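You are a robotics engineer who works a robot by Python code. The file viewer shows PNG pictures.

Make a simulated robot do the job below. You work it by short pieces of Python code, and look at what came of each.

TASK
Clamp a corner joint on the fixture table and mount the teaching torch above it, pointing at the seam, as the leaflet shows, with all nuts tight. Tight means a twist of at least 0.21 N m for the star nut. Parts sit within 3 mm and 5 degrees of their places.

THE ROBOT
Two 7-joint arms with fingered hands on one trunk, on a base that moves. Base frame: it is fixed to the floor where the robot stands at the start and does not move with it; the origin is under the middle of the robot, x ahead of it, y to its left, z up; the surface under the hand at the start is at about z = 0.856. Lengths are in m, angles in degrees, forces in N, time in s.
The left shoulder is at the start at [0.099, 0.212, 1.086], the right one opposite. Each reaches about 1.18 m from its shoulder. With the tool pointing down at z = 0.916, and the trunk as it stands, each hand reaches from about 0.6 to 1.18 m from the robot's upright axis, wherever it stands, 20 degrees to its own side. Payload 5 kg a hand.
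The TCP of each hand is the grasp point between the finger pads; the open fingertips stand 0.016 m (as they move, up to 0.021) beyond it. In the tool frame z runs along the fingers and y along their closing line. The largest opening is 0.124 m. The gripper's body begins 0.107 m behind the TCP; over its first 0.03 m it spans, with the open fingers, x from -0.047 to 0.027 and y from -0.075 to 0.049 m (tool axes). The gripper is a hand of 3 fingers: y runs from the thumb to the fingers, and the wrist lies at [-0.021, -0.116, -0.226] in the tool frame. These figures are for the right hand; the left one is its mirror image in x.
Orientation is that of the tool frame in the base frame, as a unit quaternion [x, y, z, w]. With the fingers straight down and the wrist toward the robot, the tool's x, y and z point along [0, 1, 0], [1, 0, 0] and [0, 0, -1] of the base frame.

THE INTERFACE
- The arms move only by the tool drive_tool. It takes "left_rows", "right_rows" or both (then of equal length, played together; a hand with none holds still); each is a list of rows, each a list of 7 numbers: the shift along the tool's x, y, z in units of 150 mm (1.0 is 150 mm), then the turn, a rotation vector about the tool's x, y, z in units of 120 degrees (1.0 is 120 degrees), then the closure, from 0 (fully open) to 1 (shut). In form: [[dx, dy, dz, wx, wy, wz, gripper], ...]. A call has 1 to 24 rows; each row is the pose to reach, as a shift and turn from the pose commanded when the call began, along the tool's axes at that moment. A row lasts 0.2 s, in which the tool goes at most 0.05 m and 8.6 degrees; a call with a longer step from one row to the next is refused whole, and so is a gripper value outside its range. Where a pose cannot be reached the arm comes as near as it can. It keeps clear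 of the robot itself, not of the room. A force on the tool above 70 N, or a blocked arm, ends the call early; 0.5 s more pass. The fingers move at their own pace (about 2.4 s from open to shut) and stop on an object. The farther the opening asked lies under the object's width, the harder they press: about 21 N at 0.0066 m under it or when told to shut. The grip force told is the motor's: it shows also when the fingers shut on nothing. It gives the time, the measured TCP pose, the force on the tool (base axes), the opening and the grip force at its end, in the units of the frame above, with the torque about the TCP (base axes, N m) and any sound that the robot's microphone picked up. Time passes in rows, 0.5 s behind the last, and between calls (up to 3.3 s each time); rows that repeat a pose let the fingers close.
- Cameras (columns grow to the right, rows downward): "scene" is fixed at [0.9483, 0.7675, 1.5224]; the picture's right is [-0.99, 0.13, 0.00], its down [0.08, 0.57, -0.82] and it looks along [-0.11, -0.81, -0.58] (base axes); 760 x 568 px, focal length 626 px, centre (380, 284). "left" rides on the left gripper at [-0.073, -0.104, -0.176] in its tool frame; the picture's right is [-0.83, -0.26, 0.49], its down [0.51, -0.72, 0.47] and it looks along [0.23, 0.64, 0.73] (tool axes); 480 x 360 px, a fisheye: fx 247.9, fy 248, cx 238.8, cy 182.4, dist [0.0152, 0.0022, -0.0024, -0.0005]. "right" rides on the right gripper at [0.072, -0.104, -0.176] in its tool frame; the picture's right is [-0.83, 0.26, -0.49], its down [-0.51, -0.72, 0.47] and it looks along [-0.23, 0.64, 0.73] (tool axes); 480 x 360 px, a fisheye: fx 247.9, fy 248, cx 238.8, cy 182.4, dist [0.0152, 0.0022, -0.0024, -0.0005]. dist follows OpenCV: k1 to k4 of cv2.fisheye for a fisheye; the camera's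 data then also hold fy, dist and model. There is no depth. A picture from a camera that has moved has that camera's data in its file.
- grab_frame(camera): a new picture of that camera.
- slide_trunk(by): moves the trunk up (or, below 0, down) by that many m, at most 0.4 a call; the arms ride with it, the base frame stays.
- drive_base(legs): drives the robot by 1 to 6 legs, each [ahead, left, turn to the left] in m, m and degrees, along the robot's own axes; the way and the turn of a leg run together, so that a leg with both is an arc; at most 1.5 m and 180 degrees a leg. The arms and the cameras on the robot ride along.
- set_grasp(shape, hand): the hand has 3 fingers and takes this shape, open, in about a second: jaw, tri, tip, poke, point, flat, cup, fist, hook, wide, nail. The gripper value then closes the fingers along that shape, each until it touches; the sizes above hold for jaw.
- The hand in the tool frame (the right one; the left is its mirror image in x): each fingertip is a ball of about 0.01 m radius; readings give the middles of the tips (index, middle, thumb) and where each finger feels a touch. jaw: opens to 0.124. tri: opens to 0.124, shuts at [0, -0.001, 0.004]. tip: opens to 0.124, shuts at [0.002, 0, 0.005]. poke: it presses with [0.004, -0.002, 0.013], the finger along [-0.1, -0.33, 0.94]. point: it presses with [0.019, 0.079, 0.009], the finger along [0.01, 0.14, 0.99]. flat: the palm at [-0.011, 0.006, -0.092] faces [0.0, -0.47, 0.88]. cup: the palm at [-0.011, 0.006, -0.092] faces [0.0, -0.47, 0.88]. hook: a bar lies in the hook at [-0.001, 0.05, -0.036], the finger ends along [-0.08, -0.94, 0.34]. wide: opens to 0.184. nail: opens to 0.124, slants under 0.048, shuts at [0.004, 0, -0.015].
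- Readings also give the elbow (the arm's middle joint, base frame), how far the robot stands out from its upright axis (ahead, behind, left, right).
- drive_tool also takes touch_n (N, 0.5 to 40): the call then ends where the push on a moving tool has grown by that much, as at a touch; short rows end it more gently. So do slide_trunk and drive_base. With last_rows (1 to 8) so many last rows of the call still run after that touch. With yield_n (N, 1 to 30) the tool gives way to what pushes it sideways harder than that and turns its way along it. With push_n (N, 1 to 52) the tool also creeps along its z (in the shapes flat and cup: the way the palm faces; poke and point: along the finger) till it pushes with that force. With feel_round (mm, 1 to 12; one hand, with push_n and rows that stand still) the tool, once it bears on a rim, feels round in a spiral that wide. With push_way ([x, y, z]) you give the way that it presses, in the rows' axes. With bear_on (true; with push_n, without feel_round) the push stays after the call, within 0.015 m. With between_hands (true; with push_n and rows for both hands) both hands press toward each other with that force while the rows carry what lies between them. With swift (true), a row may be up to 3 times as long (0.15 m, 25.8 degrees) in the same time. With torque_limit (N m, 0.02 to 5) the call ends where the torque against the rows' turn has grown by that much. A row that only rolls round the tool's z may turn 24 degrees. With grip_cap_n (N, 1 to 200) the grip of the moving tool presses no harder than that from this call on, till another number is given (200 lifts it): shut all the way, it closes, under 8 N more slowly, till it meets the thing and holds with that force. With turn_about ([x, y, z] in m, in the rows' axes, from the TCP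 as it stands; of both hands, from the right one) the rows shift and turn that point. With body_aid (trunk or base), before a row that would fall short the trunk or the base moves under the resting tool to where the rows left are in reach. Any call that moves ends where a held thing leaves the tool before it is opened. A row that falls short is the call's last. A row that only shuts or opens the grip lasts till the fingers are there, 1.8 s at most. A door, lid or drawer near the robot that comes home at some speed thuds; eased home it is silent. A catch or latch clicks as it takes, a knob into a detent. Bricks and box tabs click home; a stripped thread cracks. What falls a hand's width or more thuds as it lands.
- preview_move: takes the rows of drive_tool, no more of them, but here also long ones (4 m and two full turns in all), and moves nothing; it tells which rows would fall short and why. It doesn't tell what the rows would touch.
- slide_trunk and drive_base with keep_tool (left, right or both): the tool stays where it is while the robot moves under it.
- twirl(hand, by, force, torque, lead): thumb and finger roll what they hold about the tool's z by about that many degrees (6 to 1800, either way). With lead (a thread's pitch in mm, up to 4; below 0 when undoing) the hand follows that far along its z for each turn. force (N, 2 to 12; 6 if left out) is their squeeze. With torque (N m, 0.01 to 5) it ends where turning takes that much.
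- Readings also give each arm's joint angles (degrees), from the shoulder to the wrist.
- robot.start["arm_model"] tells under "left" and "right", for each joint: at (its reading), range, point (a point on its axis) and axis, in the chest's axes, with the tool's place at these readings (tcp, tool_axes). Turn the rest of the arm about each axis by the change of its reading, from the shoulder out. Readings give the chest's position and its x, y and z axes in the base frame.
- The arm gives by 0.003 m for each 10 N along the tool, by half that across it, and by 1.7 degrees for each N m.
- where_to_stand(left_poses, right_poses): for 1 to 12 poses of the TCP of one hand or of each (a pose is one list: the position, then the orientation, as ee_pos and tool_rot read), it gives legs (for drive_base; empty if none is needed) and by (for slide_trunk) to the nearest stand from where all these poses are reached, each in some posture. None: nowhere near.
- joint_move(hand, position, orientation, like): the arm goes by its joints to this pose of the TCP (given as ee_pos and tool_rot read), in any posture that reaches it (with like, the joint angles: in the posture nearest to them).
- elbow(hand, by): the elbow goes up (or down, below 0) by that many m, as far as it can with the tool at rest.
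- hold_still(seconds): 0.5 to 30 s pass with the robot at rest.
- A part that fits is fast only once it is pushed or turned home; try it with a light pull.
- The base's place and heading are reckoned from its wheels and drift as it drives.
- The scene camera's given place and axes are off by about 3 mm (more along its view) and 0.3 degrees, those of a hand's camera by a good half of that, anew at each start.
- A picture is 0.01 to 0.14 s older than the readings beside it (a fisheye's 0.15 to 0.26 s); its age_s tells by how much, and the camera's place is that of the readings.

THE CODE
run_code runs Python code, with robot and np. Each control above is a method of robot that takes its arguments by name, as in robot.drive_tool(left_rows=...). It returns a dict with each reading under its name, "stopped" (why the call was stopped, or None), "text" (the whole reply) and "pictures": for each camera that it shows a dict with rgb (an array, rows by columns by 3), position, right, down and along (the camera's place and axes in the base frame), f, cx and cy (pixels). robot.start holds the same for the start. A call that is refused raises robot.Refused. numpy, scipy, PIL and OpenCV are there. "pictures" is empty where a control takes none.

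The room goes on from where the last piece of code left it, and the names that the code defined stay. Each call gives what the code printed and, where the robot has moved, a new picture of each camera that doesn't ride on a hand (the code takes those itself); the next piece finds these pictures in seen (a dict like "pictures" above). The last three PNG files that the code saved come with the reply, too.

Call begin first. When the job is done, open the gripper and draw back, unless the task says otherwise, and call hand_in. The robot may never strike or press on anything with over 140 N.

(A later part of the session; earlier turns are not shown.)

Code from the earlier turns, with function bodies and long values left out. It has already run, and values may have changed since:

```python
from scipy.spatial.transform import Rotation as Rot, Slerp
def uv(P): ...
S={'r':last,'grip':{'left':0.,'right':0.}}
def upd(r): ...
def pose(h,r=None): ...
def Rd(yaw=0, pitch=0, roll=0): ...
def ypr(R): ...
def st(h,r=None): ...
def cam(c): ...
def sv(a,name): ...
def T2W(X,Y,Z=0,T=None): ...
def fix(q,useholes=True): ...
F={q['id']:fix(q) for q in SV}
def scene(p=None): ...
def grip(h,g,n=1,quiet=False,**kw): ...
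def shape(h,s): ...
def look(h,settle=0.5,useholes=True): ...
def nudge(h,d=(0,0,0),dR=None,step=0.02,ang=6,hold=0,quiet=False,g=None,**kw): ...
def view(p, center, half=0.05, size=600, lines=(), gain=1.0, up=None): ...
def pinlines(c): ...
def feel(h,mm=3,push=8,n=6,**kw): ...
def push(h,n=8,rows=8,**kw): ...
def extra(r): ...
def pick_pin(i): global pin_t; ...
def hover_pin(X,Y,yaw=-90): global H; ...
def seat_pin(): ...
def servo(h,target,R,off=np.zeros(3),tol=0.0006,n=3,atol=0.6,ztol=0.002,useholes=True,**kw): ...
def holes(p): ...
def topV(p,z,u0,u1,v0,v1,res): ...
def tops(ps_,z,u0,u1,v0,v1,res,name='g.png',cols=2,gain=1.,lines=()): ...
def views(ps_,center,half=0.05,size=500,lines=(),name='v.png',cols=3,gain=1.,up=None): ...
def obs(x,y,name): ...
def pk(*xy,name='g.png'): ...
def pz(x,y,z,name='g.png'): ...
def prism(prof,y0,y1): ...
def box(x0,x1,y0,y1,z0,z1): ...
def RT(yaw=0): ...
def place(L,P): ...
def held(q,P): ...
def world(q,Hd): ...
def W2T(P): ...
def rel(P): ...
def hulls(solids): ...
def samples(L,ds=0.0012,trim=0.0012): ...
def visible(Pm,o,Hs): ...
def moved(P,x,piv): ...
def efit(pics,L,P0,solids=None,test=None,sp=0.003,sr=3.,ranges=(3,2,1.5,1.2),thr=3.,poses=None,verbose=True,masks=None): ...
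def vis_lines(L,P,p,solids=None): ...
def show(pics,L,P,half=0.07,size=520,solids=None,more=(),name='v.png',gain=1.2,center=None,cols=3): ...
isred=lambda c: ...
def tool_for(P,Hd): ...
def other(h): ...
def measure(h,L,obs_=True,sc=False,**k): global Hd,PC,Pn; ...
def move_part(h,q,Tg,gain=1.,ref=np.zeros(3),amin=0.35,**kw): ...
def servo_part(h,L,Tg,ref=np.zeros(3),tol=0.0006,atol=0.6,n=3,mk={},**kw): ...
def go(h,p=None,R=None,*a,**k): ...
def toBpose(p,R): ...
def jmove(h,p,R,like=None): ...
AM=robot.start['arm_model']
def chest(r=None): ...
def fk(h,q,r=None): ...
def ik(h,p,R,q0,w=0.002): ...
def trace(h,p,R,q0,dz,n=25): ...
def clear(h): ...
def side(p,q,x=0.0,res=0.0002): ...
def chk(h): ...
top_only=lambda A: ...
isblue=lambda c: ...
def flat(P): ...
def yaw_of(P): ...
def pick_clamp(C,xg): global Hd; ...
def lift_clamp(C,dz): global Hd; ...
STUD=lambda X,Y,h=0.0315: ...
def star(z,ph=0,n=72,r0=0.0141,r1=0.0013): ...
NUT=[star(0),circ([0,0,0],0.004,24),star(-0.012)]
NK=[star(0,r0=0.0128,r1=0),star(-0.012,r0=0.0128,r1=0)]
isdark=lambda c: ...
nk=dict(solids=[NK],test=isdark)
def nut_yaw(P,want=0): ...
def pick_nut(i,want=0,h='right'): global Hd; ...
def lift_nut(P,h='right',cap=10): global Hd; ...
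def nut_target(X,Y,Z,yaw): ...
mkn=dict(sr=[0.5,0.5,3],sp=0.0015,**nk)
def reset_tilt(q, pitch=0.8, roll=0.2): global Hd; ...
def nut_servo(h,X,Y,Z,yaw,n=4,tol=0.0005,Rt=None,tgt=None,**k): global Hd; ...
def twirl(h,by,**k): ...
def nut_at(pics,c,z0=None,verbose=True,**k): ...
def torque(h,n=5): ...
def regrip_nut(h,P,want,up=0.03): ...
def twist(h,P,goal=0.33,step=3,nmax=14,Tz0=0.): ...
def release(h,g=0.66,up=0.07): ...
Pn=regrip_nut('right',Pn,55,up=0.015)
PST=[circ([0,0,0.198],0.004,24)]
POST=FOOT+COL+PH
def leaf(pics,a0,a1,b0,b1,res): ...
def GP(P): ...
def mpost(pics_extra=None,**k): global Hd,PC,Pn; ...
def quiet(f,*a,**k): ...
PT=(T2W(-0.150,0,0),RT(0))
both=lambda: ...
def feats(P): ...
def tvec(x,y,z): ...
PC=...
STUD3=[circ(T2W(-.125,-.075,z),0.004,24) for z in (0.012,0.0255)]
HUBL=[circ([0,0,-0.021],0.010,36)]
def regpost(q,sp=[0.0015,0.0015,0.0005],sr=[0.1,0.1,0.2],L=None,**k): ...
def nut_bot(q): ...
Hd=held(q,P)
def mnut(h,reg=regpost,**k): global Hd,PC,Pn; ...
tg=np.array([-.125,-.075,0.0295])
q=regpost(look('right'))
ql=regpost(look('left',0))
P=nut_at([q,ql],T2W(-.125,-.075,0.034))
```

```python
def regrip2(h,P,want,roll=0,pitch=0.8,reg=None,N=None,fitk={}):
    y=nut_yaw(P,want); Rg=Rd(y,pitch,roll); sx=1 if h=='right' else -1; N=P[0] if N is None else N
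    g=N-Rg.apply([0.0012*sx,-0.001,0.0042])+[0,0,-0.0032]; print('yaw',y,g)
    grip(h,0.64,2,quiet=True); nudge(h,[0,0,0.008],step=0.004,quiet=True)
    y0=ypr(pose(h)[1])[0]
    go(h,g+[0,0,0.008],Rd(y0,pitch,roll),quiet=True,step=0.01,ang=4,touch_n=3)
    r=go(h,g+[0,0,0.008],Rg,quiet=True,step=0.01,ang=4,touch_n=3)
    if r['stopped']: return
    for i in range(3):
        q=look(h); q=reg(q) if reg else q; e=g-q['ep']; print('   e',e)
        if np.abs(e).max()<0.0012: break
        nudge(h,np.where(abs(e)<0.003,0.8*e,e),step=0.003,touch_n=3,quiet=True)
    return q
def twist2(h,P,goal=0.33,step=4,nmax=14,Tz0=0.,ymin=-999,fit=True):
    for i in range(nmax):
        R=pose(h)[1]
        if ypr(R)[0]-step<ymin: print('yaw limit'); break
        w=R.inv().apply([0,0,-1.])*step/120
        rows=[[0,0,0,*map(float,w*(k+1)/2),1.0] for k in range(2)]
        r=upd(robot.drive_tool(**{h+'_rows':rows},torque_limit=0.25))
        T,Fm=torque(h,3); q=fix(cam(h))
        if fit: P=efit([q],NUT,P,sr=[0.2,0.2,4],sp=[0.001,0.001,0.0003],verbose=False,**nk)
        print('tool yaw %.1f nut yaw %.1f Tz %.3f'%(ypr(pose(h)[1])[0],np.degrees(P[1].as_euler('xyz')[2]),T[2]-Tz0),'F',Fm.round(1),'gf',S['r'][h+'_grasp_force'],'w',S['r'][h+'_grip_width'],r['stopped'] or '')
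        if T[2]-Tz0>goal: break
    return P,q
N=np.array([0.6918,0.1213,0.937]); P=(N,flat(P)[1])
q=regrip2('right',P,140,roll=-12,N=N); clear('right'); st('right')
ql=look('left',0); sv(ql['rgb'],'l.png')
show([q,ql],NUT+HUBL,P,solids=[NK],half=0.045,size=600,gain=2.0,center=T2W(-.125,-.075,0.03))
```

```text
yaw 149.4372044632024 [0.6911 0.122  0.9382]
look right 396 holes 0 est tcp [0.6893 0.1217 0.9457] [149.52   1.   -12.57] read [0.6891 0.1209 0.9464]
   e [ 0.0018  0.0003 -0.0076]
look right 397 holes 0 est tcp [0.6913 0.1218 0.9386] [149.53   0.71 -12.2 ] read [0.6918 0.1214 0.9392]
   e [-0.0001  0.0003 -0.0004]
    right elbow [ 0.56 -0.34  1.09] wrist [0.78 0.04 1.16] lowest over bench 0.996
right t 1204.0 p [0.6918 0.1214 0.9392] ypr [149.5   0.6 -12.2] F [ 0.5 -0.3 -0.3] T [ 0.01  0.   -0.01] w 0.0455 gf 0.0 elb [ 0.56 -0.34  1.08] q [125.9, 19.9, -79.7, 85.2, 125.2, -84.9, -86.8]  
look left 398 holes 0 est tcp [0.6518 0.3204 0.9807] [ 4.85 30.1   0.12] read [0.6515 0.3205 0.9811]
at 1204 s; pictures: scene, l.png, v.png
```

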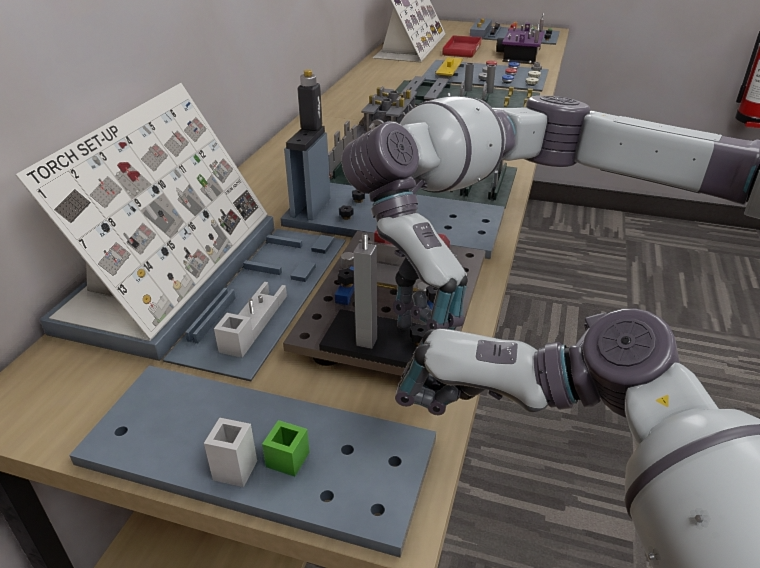

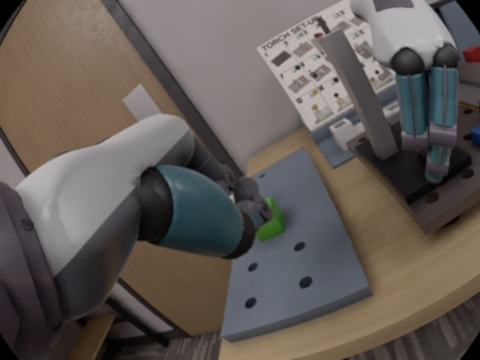

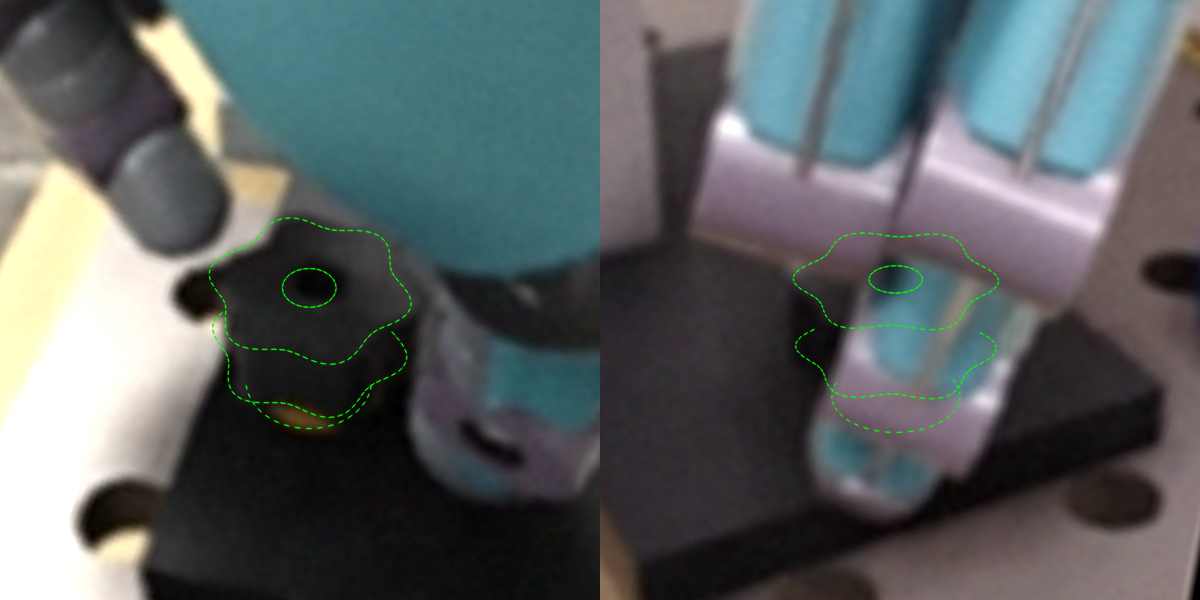

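```python
Tb,Fb=torque('right',4); print(Tb,Fb)
grip('right',1.0,4,grip_cap_n=200)
P=efit([fix(cam('right'))],NUT,P,sr=[0.2,0.2,4],sp=[0.001,0.001,0.0003],**nk)
P,q=twist2('right',P,goal=0.33,step=4,nmax=16,Tz0=Tb[2],ymin=85)
chk('right')
show([q],NUT,P,solids=[NK],half=0.045,size=600,gain=2.0)
```

```text
[-0.007  -0.0087  0.005 ] [ 0.3716 -0.2694  0.125 ]
right t 1208.8 p [0.6922 0.1218 0.9389] ypr [149.4   0.6 -12.2] F [ 1.8  1.7 -1. ] T [ 0.04  0.02 -0.11] w 0.0263 gf 21.3 elb [ 0.56 -0.34  1.08] q [125.8, 19.9, -79.7, 85.2, 125.1, -84.8, -86.7]  
   tips [[0.0033, 0.0196, 0.0051], [-0.0116, -0.0044, -0.0703], [0.0004, -0.024, 0.0027]] ['right_touch: [[0.0025, 0.0143, 0.0045], -, [-0.0002, -0.0159, 0.0028]]']
efit n [105] shift mm [1.5 1.2 0.1] rot [ 0.   0.  -1.2] sd [0.13 0.3  0.28] [0.2  0.2  1.15]
tool yaw 145.6 nut yaw -1.5 Tz -0.012 F [-0.3  2.9  2.1] gf 20.6 w 0.0258 
tool yaw 141.9 nut yaw -3.1 Tz 0.115 F [0.5 4.5 1.9] gf 20.6 w 0.0258 
tool yaw 138.0 nut yaw -1.7 Tz 0.275 F [-1.9  1.8  0.3] gf 21.0 w 0.0253 
tool yaw 133.9 nut yaw -4.1 Tz 0.292 F [ 0.1 -0.3  2.6] gf 21.0 w 0.0253 
tool yaw 130.5 nut yaw -8.2 Tz 0.318 F [-1.3 -0.   2.3] gf 20.7 w 0.0253 
tool yaw 126.2 nut yaw -9.9 Tz 0.348 F [-2.7  3.3  3.7] gf 20.9 w 0.0255 
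   w 0.0255 [[0.0011, 0.0138, 0.0047], None, [0.001, -0.0159, 0.0025]]
at 1222 s; pictures: scene, v.png
```

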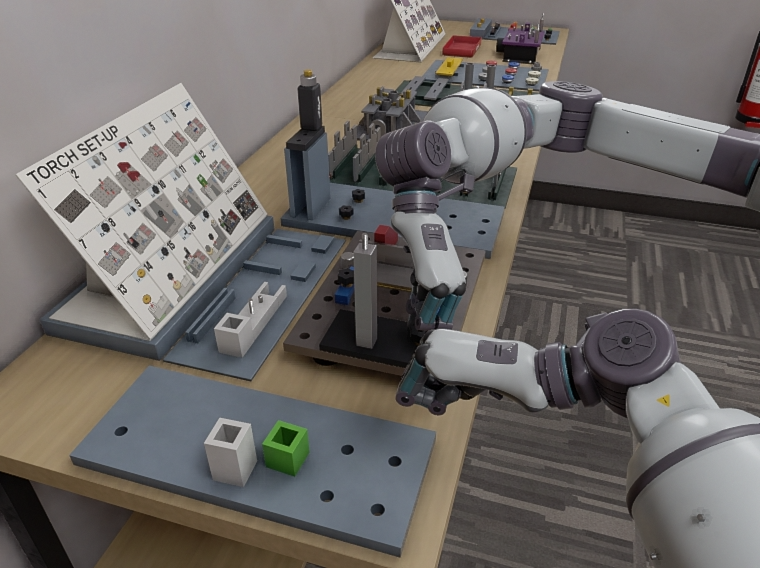

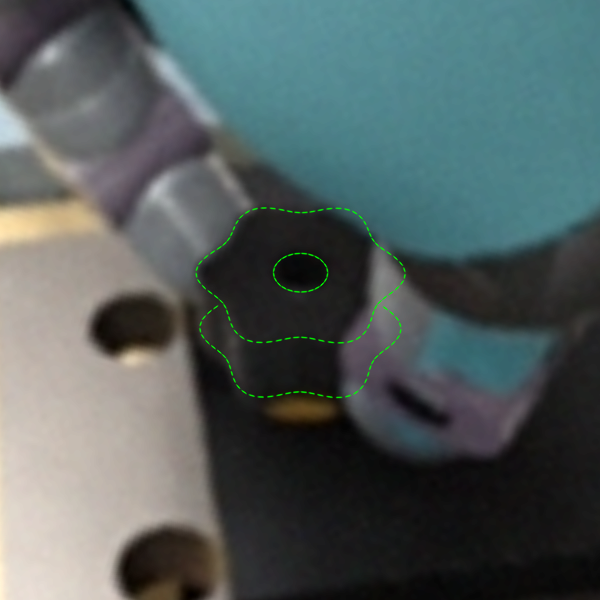

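```python
release('right',0.64,0.06)
q=regpost(look('right')); ql=regpost(look('left',0)); NUT3=nut_at([q,ql],T2W(-.125,-.075,0.033))
show([q,ql],NUT+HUBL,NUT3,solids=[NK],half=0.04,size=500,gain=2.0,name='v2.png')
go('right',[0.685,-0.06,1.05],Rd(100,5),step=0.02,touch_n=5,quiet=True)
shape('right','fist')
go('right',[0.73,-0.10,1.08],Rd(45,25),step=0.03,quiet=True); clear('right')
go('left',[0.68,0.36,1.03],Rd(0,10),step=0.03,quiet=True)
go('left',[0.80,0.43,1.02],Rd(-10,0),step=0.03); clear('left')
qa=look('left'); sc1=scene()
views([qa,F[318],F[319],F[320],sc1],[0.835,0.36,0.905],half=0.075,size=600,gain=1.0)
```

```text
look right 406 holes 1 est tcp [0.6913 0.1221 0.9976] [125.5    1.07 -12.2 ] read [0.6918 0.1218 0.9967]
look left 407 holes 1 est tcp [0.6528 0.3204 0.981 ] [ 4.85 30.1   0.13] read [0.6534 0.3204 0.9816]
   in table frame mm [-124.4  -74.    34.2] xyz deg [-0.19 -0.1  79.42]
    right elbow [ 0.35 -0.61  1.16] wrist [ 0.6  -0.26  1.24] lowest over bench 1.168
left t 1242.8 p [0.8004 0.4304 1.0223] ypr [-10.1   0.    0.3] F [ 0.4 -0.9 -0.5] T [ 0.02 -0.04  0.  ] w 0.0001 gf 0.0 elb [0.34 0.62 1.03] q [106.9, 62.6, -42.6, 97.2, 72.3, -85.3, 16.3]  
    left elbow [0.34 0.63 1.03] wrist [0.69 0.47 1.25] lowest over bench 1.064
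look left 408 holes 2 est tcp [0.801  0.4299 1.0217] [-10.08   0.09   0.31] read [0.8005 0.4305 1.0224]
at 1243 s; pictures: scene, v2.png, v.png
```

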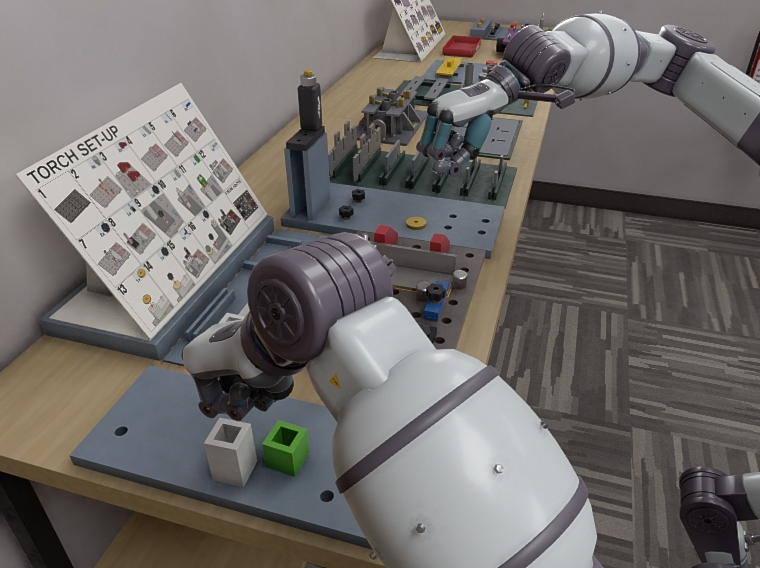

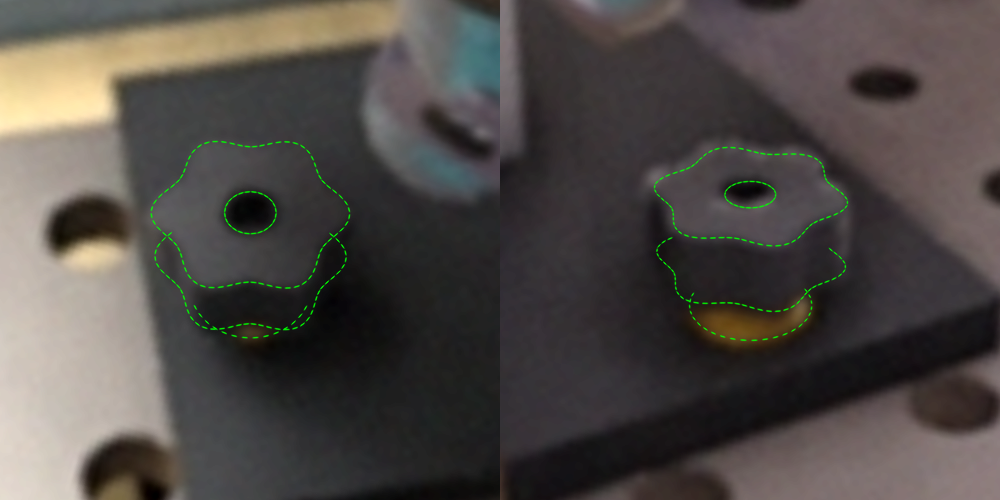

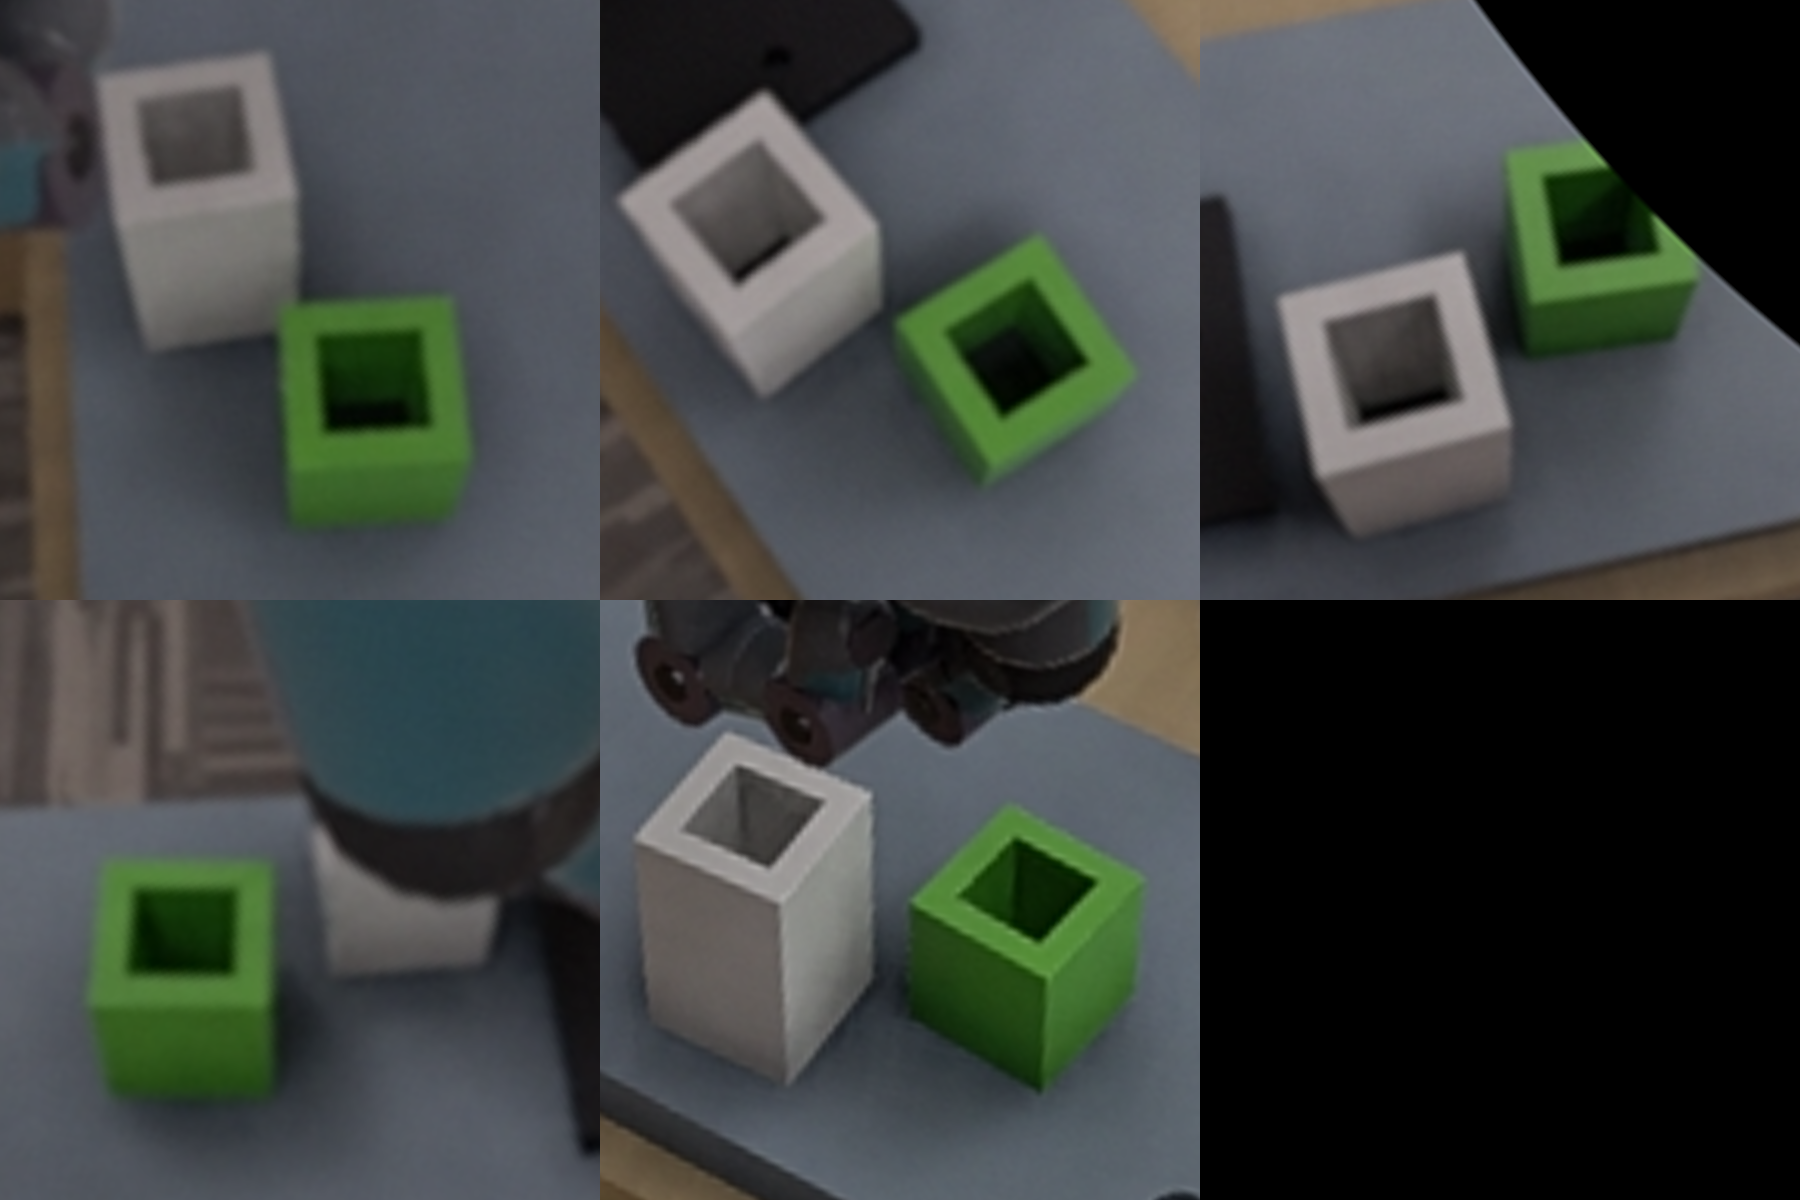

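```python
print('white')
a=pk((99,74),(619,202),(1278,299),name='v.png') if False else None
W1=pk((99,74),(619,202),(1316,478),(636,837),name='v.png')   # far-left
W2=pk((269,52),(766,89),(1278,299),(727,733),name='v.png')   # far-right
W3=pk((298,190),(879,226),(1465,252),(872,791),name='v.png')  # near-right
W4=pk((119,222),(731,333),(1512,423),(780,902),name='v.png')   # near-left
Wb=pk((149,352),(763,399),(1508,492),(788,1084),name='v.png')
print('inner'); I1=pk((136,99),(672,205),(1358,428),(682,831),name='v.png'); I3=pk((254,171),(823,217),(1436,293),(823,801),name='v.png')
print('green')
G1=pk((278,307),(895,322),(1530,304),(104,1),name='v.png') if False else pk((278,307),(895,322),(1530,304),(909,904),name='v.png')
G2=pk((453,295),(1040,233),(1506,152),(1010,803),name='v.png')
G3=pk((473,453),(1138,373),(1146,879),name='v.png')
G4=pk((284,465),(985,476),(1698,277),(1049,974),name='v.png')
Gb=pk((294,526),(1675,340),(1042,1093),name='v.png')
for A in ([W1,W2,W3,W4],[G1,G2,G3,G4]):
    A=np.array(A); print(A.mean(0),np.linalg.norm(A-np.roll(A,1,0),axis=1))
print(np.linalg.norm(I1-I3)/2**.5)
```

```text
white
[0.8832 0.4036 0.9391] miss mm [1.0, 0.4, 0.7, 0.9]
[0.8861 0.3617 0.9382] miss mm [0.6, 1.0, 0.7, 1.0]
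[0.8436 0.36   0.9406] miss mm [1.5, 0.3, 0.8, 0.8]
[0.8419 0.4007 0.939 ] miss mm [0.4, 0.9, 0.9, 0.6]
[0.8416 0.4009 0.87  ] miss mm [0.1, 0.4, 0.6, 0.4]
inner
[0.8743 0.3951 0.9398] miss mm [1.0, 0.8, 1.2, 0.9]
[0.8518 0.3688 0.9398] miss mm [0.1, 0.9, 0.6, 0.6]
green
[0.8289 0.3658 0.9135] miss mm [0.5, 0.4, 0.2, 0.6]
[0.8263 0.3239 0.9144] miss mm [0.9, 0.5, 0.6, 0.8]
[0.7856 0.3256 0.9127] miss mm [1.6, 0.3, 1.3]
[0.7871 0.3693 0.917 ] miss mm [0.7, 1.4, 1.1, 1.1]
[0.7875 0.3675 0.8691] miss mm [1.0, 0.6, 0.5]
[0.8637 0.3815 0.9392] [0.0414 0.042  0.0427 0.0408]
[0.807  0.3462 0.9144] [0.0421 0.042  0.0408 0.0439]
0.024496939493805093
at 1243 s; pictures: none, as the robot has not moved
```

```python
def sq(a,z): return [np.array([[-a,-a,z],[a,-a,z],[a,a,z],[-a,a,z],[-a,-a,z]],float)]
def sleeve(H): 
    B=box(-.021,.021,-.021,.021,0,H); return B+sq(0.0125,H),[B]
SW,swk=sleeve(0.070); SG,sgk=sleeve(0.045)
pics=[qa,F[318],F[319],sc1]
PW=efit(pics,SW,(np.array([0.8637,0.3815,0.869]),Rot.from_euler('z',-87,degrees=True)),solids=swk,sr=[0.2,0.2,3],sp=[0.002,0.002,0.0007]); print(PW[0],yaw_of(PW))
PG=efit([qa,F[318],F[320],sc1],SG,(np.array([0.807,0.3462,0.869]),Rot.from_euler('z',-93,degrees=True)),solids=sgk,sr=[0.2,0.2,3],sp=[0.002,0.002,0.0007]); print(PG[0],yaw_of(PG))
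show([qa,F[318],sc1],SW,PW,solids=swk,half=0.075,size=600,more=[place(SG,PG)],center=np.array([0.835,0.36,0.905]))
q0=np.array(S['r']['left_joint angles'],float)
for p in ([0.8637,0.3815,0.922],[0.82,0.33,1.16],[0.765,0.147,1.16],[0.765,0.147,0.969]):
    q0,e=ik('left',np.array(p),Rd(0,0,-42),q0); pts=fk('left',q0)[2]; print(p,q0.round(0),round(e,4),pts[3].round(2),pts[5].round(2))
print(AM['left']['range'])
```

```text
efit n [352, 426, 360, 451] shift mm [0.1 0.1 0.1] rot [-0.3 -0.2  0.1] sd [0.06 0.05 0.11] [0.08 0.09 0.12]
[0.8639 0.3814 0.8691] 3.062691624158788
efit n [388, 367, 383, 386] shift mm [ 0.1 -0.2  0. ] rot [-0.1 -0.2 -0.2] sd [0.05 0.05 0.09] [0.11 0.13 0.14]
[0.8072 0.3459 0.869 ] -3.2059029302360216
[0.8637, 0.3815, 0.922] [ 87.  58. -31.  85.  92. -63.  26.] 0.0 [0.33 0.61 0.93] [0.75 0.55 1.08]
[0.82, 0.33, 1.16] [109.  56. -32.  89.  91. -80.  43.] 0.0 [0.38 0.6  1.02] [0.7  0.5  1.31]
[0.765, 0.147, 1.16] [110.  49. -36. 108.  81. -80.  66.] 0.0 [0.43 0.56 1.02] [0.65 0.31 1.31]
[0.765, 0.147, 0.969] [ 91.  54. -39. 115.  73. -63.  63.] 0.0 [0.36 0.59 0.93] [0.65 0.31 1.12]
[[-66.0, 170.0], [-23.0, 147.0], [-147.0, 147.0], [2.0, 144.0], [-164.0, 164.0], [-115.0, 115.0], [-172.0, 172.0]]
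at 1243 s; pictures: v.png
```

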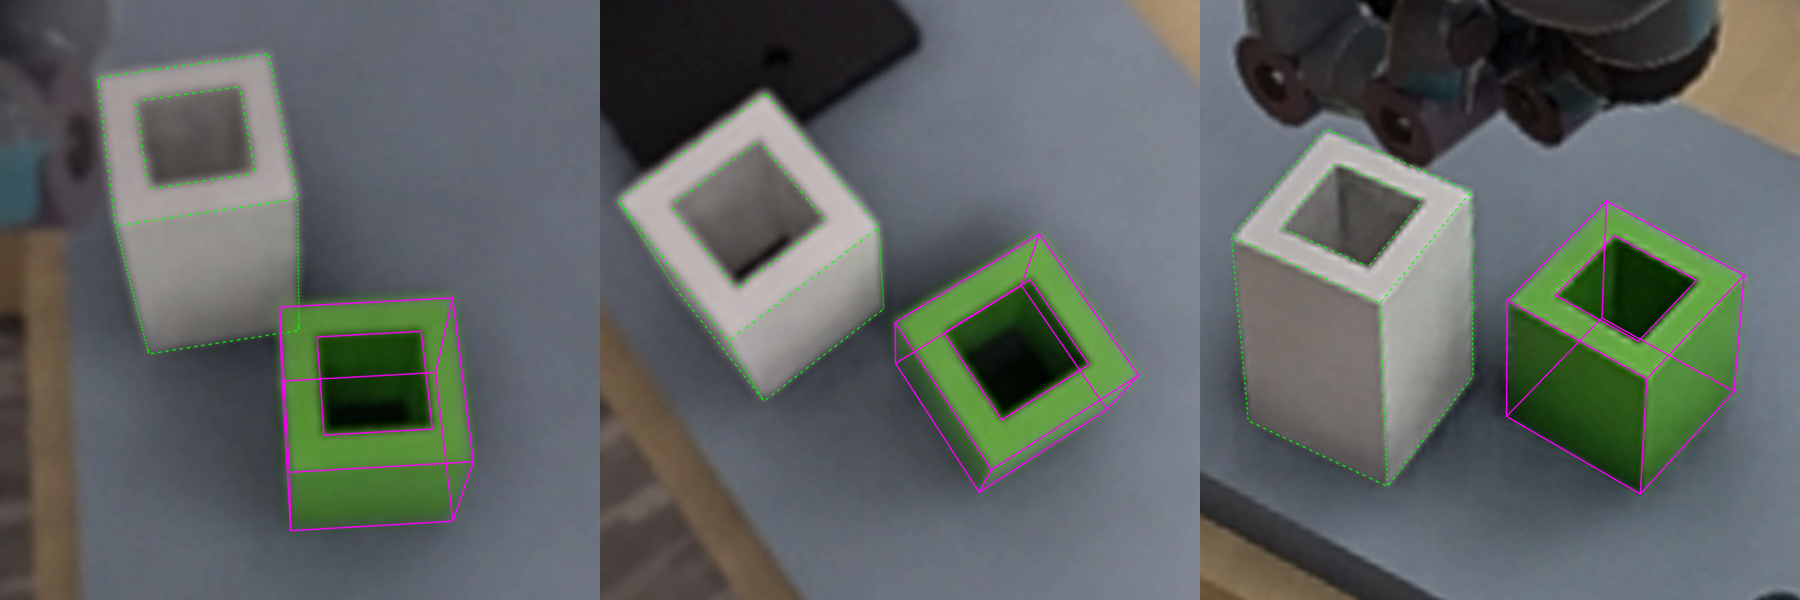

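```python
def sl_grip(P,zg,roll=-42):
    Rg=Rd(yaw_of(P),0.5,roll); return P[0]+[0,0,zg]-Rg.apply([0,0,0.0045]),Rg
def approach_sleeve(L,ks,P,zg):
    g,Rg=sl_grip(P,zg)
    go('left',g+[0,0,0.10],Rg,g=0.48,step=0.03); clear('left')
    k=dict(solids=ks,sr=[0.2,0.2,2],sp=[0.002,0.002,0.0002],verbose=False)
    for dz in (0.04,0.0,0.0):
        q=look('left'); P=efit([q],L,P,**k); g,Rg=sl_grip(P,zg); e=g+[0,0,dz]-q['ep']; print('  ',P[0],round(yaw_of(P),2),'e',e)
        if np.abs(e).max()<0.001: break
        r=nudge('left',np.where(abs(e)<0.003,0.8*e,e),dR=Rg*q['eR'].inv(),step=0.005,touch_n=3,quiet=True)
        if r['stopped']: break
    q=look('left'); P=efit([q],L,P,**k); print('err',sl_grip(P,zg)[0]-q['ep']); clear('left')
    show([q,scene()],L,P,solids=ks,half=0.08,size=600)
    return P,q
shape('left','tri')
P,q=approach_sleeve(SW,swk,PW,0.050)
```

```text
left t 1246.0 p [0.866  0.383  1.0222] ypr [  3.    0.6 -41.9] F [-0.1  0.6  0.5] T [ 0.03 -0.01  0.02] w 0.0653 gf 0.0 elb [0.35 0.61 0.97] q [96.7, 58.4, -33.0, 85.8, 90.7, -68.4, 33.5]  
    left elbow [0.35 0.61 0.97] wrist [0.74 0.54 1.17] lowest over bench 0.98
look left 409 holes 2 est tcp [0.8655 0.3835 1.0226] [  3.14   0.55 -41.76] read [0.8658 0.383  1.0223]
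   [0.8648 0.3793 0.8691] 2.34 e [-0.0009 -0.0012 -0.0602]
look left 410 holes 2 est tcp [0.8616 0.3826 0.9612] [  2.1    0.66 -42.22] read [0.8614 0.3815 0.9615]
   [0.8624 0.3807 0.869 ] 3.13 e [ 0.0006  0.0011 -0.0388]
look left 411 holes 2 est tcp [0.8646 0.3831 0.9234] [  3.09   0.14 -41.88] read [0.865  0.3834 0.923 ]
   [0.8641 0.3809 0.8688] 3.02 e [-0.0007  0.0008 -0.0012]
look left 412 holes 2 est tcp [0.8632 0.3831 0.9228] [  3.16   0.71 -42.26] read [0.8635 0.383  0.9225]
err [ 0.0006  0.0003 -0.0007]
    left elbow [0.32 0.62 0.94] wrist [0.74 0.54 1.07] lowest over bench 0.925
at 1254 s; pictures: scene, v.png
```

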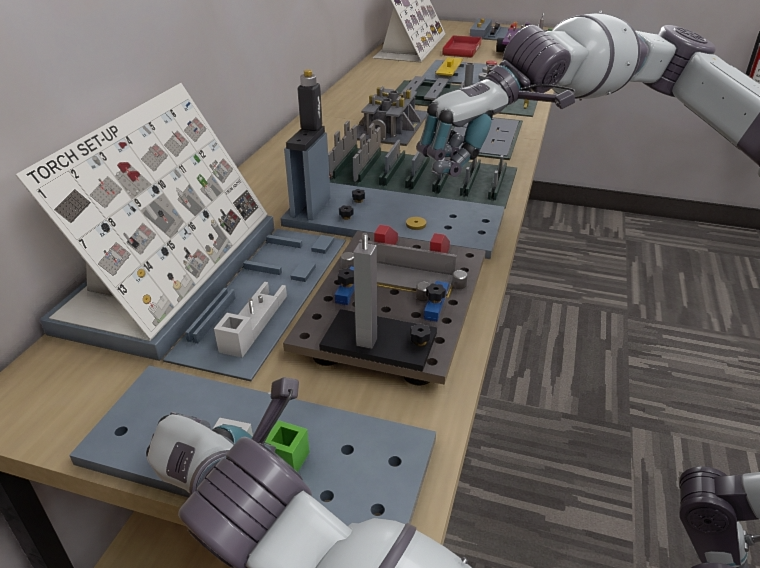

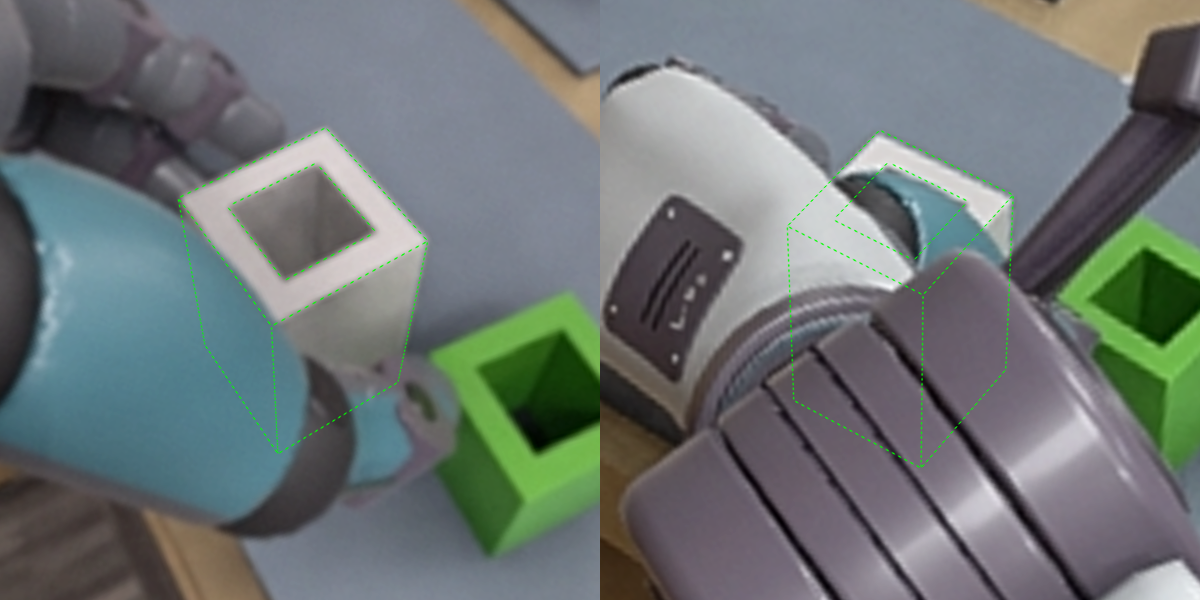

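```python
grip('left',0.62,2,quiet=True,grip_cap_n=12); grip('left',1.0,4,grip_cap_n=12)
q=look('left'); P=efit([q],SW,P,solids=swk,sr=[1.5,1.5,2],sp=[0.002,0.002,0.0005]); rel(P); Hd=held(q,P); print(Hd[0])
nudge('left',[0,0,0.02],step=0.003,quiet=True); chk('left'); print(torque('left',2))
nudge('left',[0,0,0.235],step=0.025,quiet=True); chk('left')
go('right',[0.745,-0.045,1.07],Rd(42,28),step=0.02,touch_n=5,quiet=True)
Tg=(T2W(-.15,0,0.212),RT(0)); p,R=tool_for(Tg,Hd); print(p,ypr(R))
go('left',p,R,step=0.025); chk('left'); clear('left')
def mrel(h,L,ks,obs=True,sc=False,**k):
    global Hd,Pn,PC
    q=regpost(look(h)); PC=[q]+([regpost(look(other(h),0))] if obs else [])+([regpost(scene())] if sc else [])
    Pn=efit(PC,L,world(q,Hd),**{**dict(solids=ks,sr=1.5,sp=0.002),**k}); rel(Pn); Hd=held(q,Pn); return q
q=mrel('left',SW,swk)
show(PC+[scene()],SW,Pn,solids=swk,half=0.10,size=600,more=[place(POST+PST,PT)],center=T2W(-.15,0,0.2))
```

```text
left t 1256.7 p [0.8637 0.3829 0.9225] ypr [  3.2   0.6 -42.3] F [ 1.2  0.  -0.9] T [-0.03 -0.03  0.04] w 0.0364 gf 11.7 elb [0.32 0.61 0.93] q [86.7, 59.7, -32.8, 87.4, 91.4, -59.6, 29.7]  
   tips [[-0.0116, 0.0283, 0.0049], [0.0118, 0.0283, 0.0048], [0.0004, -0.0298, 0.0039]] ['left_touch: [[-0.0119, 0.0208, 0.005], [0.0123, 0.0208, 0.0055], [0.0005, -0.0211, 0.0047]]']
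look left 413 holes 2 est tcp [0.8635 0.383  0.9227] [  3.19   0.64 -42.27] read [0.8637 0.3829 0.9225]
efit n [267] shift mm [-1.6 -0.2 -0.5] rot [ 0.2 -0.3 -1.4] sd [0.25 0.22 0.31] [0.29 0.23 0.27]
   in table frame mm [-382.9   99.1  -35.7] xyz deg [0.42 0.27 1.36]
[ 0.0347 -0.0016  0.042 ]
   w 0.0365 [[-0.0116, 0.0206, 0.0055], [0.012, 0.021, 0.0046], [0.0004, -0.0215, 0.0042]]
(array([-0.0007, -0.0223, -0.015 ]), array([ 0.06  ,  0.4679, -2.3   ]))
   w 0.0365 [[-0.0116, 0.0205, 0.0047], [0.012, 0.0204, 0.0049], [0.0005, -0.0206, 0.004]]
[0.7666 0.1496 1.1704] [  1.837    0.2165 -42.5289]
left t 1268.0 p [0.766  0.1501 1.1702] ypr [  1.7   0.2 -42.6] F [ 0.8  0.  -2.5] T [0.   0.01 0.01] w 0.036 gf 12.1 elb [0.43 0.56 1.03] q [112.1, 49.7, -38.3, 107.6, 81.2, -78.6, 67.9]  
    ['left_touch: [[-0.013, 0.0202, 0.0049], [0.0134, 0.0217, 0.005], [-0.0002, -0.0212, 0.0035]]']
   w 0.036 [[-0.013, 0.0202, 0.0049], [0.0134, 0.0217, 0.005], [-0.0002, -0.0212, 0.0035]]
    left elbow [0.43 0.56 1.03] wrist [0.65 0.31 1.32] lowest over bench 1.08
look left 414 holes 2 est tcp [0.766  0.1497 1.1705] [  1.68   0.09 -42.65] read [0.766  0.1499 1.1702]
look right 415 holes 4 est tcp [ 0.7427 -0.0458  1.0717] [41.68 27.71 -0.04] read [ 0.744  -0.045   1.0724]
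efit n [288, 292] shift mm [-0.5 -0.2  0.5] rot [-0.7 -0.1 -0.3] sd [0.07 0.08 0.08] [0.16 0.14 0.19]
   in table frame mm [-150.2   -0.3  212.4] xyz deg [-0.06 -0.82 -0.27]
at 1269 s; pictures: scene, v.png
```

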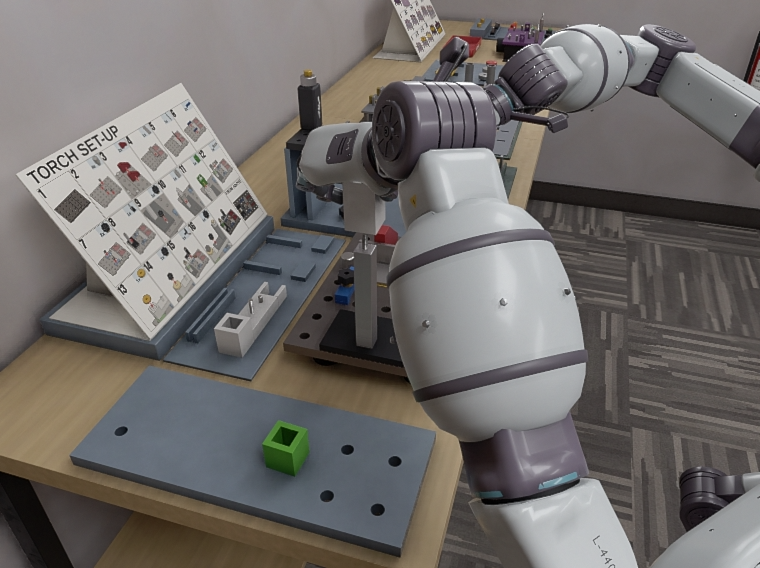

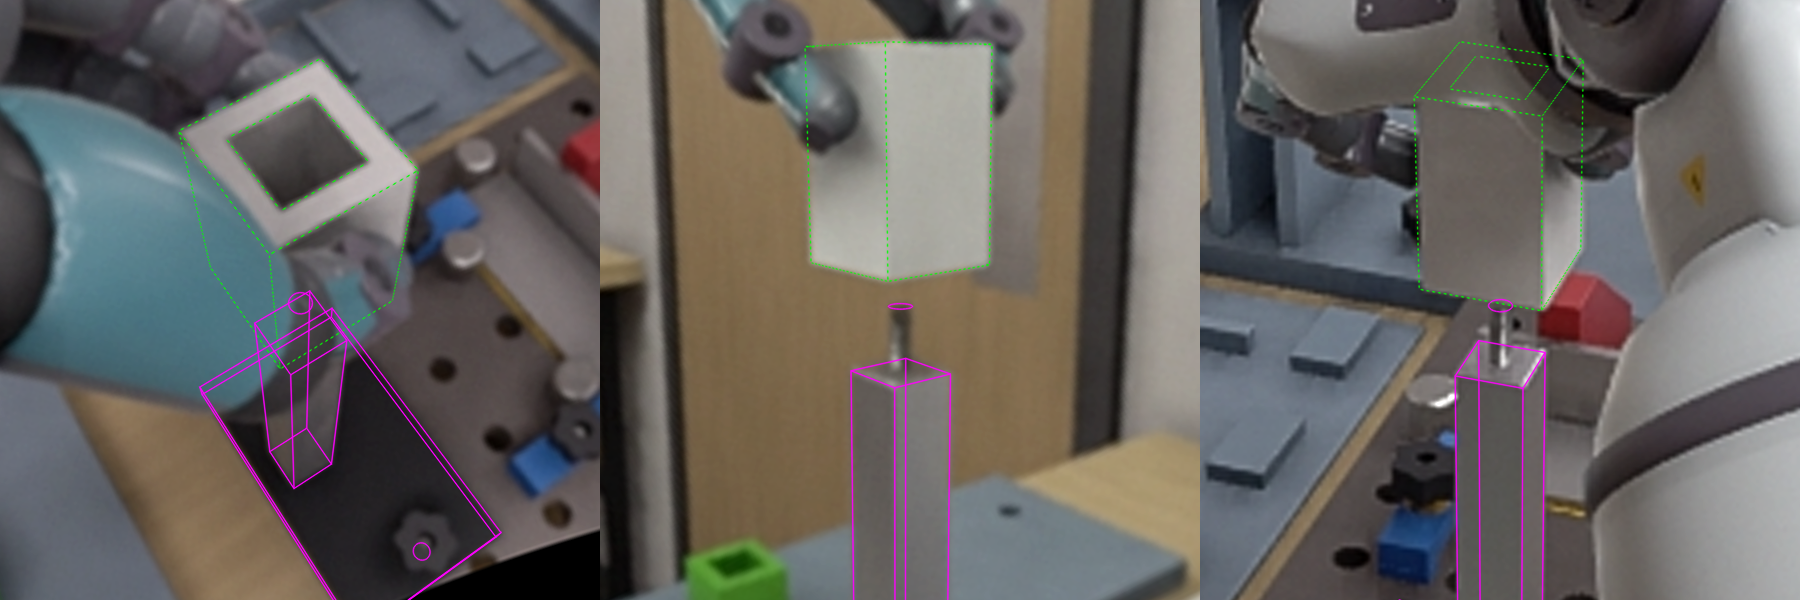

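```python
def servo_rel(h,L,ks,Tg,q,n=4,tol=0.0005,atol=0.7,ref=np.zeros(3),first=True,**k):
    for i in range(n+1):
        P=world(q,Hd); e=Tg[0]+Tg[1].apply(ref)-P[0]-P[1].apply(ref); a=np.degrees((Tg[1]*P[1].inv()).magnitude())
        print('   err',(RT().inv().apply(e)*1e3).round(1),round(a,2))
        if (np.abs(e[:2]).max()<tol and abs(e[2])<0.002 and a<atol) or i==n: return q,e
        move_part(h,q,Tg,ref=ref,step=0.004,touch_n=3)
        q=mrel(h,L,ks,**k)
Tg=(T2W(-.15,0,0.1785),RT(0))
q,e=servo_rel('left',SW,swk,Tg,q,sc=True)
show(PC,SW,Pn,solids=swk,half=0.07,size=600,more=[place(POST+PST,PT)],center=T2W(-.15,0,0.19))
```

```text
err [  0.2   0.3 -33.9] 0.86
look left 416 holes 4 est tcp [0.7661 0.151  1.1354] [  2.3    0.5  -41.95] read [0.7661 0.1498 1.1362]
look right 417 holes 3 est tcp [ 0.7431 -0.0455  1.0713] [41.65 27.7  -0.01] read [ 0.744  -0.045   1.0725]
efit n [270, 401, 310] shift mm [-0.5  0.1  0.3] rot [-0.2  0.4 -0.1] sd [0.05 0.07 0.07] [0.15 0.1  0.17]
   in table frame mm [-151.2   -0.2  178. ] xyz deg [-0.1  -0.23  0.29]
   err [1.2 0.2 0.5] 0.38
look left 418 holes 4 est tcp [0.7661 0.1498 1.1361] [  2.27   0.4  -41.93] read [0.7662 0.1491 1.1365]
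look right 419 holes 4 est tcp [ 0.7428 -0.0455  1.0716] [41.72 27.71 -0.1 ] read [ 0.744  -0.045   1.0725]
efit n [270, 412, 311] shift mm [-0.  0.  0.] rot [0.  0.1 0.4] sd [0.05 0.07 0.07] [0.15 0.1  0.16]
   in table frame mm [-150.2   -0.7  178.5] xyz deg [-0.23 -0.22  0.72]
   err [ 0.2  0.7 -0. ] 0.78
look left 420 holes 4 est tcp [0.766  0.1496 1.1359] [  1.48   0.29 -41.45] read [0.7662 0.1491 1.1368]
look right 421 holes 4 est tcp [ 0.7428 -0.0457  1.0716] [41.68 27.7  -0.03] read [ 0.744  -0.045   1.0725]
efit n [268, 411, 327] shift mm [ 0.1 -0.   0.1] rot [-0.1 -0.3 -0.1] sd [0.05 0.07 0.07] [0.15 0.1  0.17]
   in table frame mm [-150.4   -0.8  178.5] xyz deg [-0.08  0.16 -0.1 ]
   err [ 0.4  0.8 -0. ] 0.21
look left 422 holes 4 est tcp [0.7669 0.1497 1.1373] [  1.5    0.31 -41.34] read [0.767  0.1481 1.1379]
look right 423 holes 4 est tcp [ 0.7428 -0.0456  1.0715] [41.69 27.73 -0.06] read [ 0.744  -0.045   1.0725]
efit n [278, 412, 299] shift mm [-0.  -0.2 -0.6] rot [-0.1  0.5 -0.1] sd [0.05 0.07 0.07] [0.14 0.1  0.17]
   in table frame mm [-150.3    0.   179. ] xyz deg [-0.63  0.07 -0.3 ]
   err [ 0.3 -0.  -0.5] 0.7
at 1274 s; pictures: scene, v.png
```

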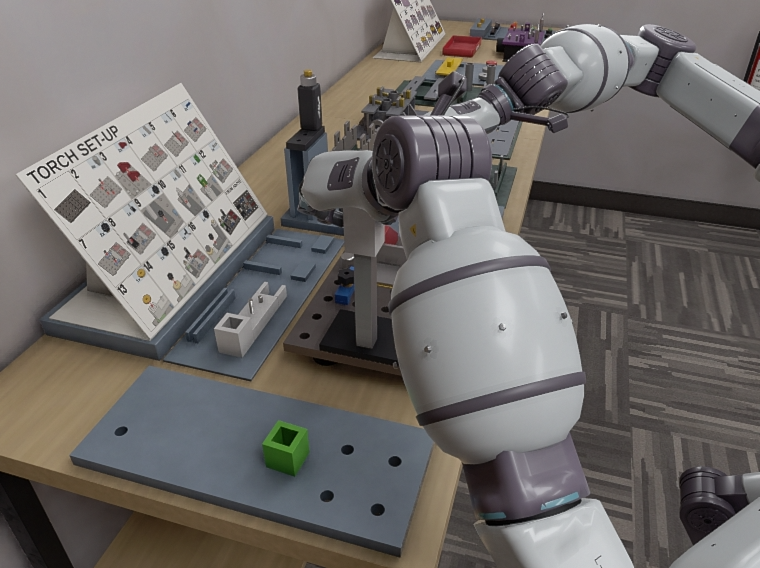

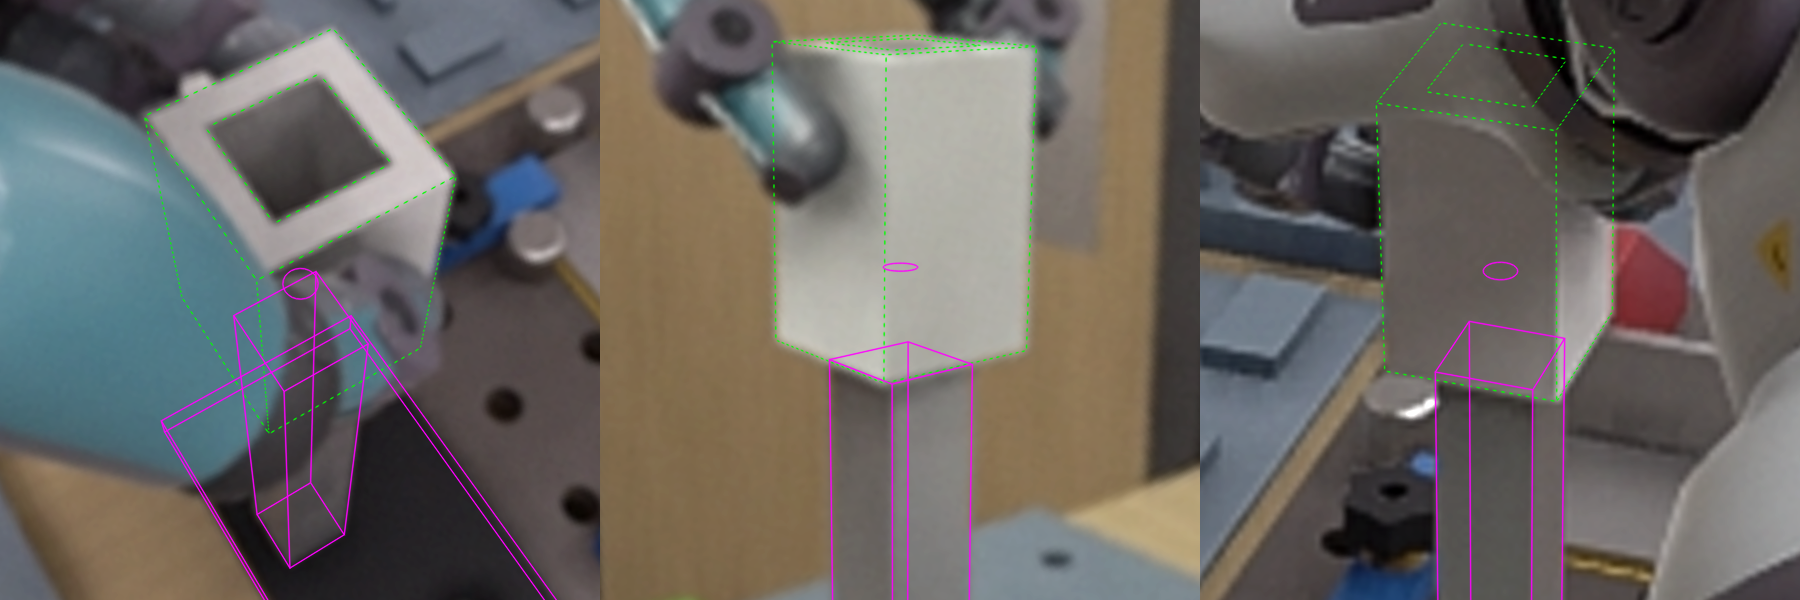

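```python
r=nudge('left',[0,0,-0.016],step=0.001,touch_n=3)
q=mrel('left',SW,swk,sc=True); print(torque('left',2))
```

```text
left t 1277.9 p [0.7671 0.1476 1.121 ] ypr [  1.3   0.3 -41.5] F [ 0.4  0.5 -2.4] T [ 0.04 -0.01  0.  ] w 0.0338 gf 11.8 elb [0.41 0.57 1.  ] q [107.2, 51.3, -39.2, 110.3, 78.8, -75.1, 67.0]  
    ['left_touch: [[-0.012, 0.0196, 0.0044], [0.0129, 0.0204, 0.0055], [-0.0003, -0.022, 0.0033]]']
look left 424 holes 4 est tcp [0.7671 0.1489 1.1202] [  1.56   0.28 -41.33] read [0.7671 0.1476 1.121 ]
look right 425 holes 4 est tcp [ 0.7427 -0.0455  1.0715] [41.68 27.73 -0.06] read [ 0.744  -0.045   1.0725]
efit n [281, 398, 328] shift mm [-0.3  0.1 -0.8] rot [ 0.5 -0.   0.4] sd [0.05 0.07 0.07] [0.15 0.1  0.16]
   in table frame mm [-149.8    0.2  161.2] xyz deg [-0.66  0.68  0.13]
(array([ 0.0335, -0.0011, -0.01  ]), array([-0.1681, -0.3525, -1.6   ]))
at 1279 s; pictures: scene
```

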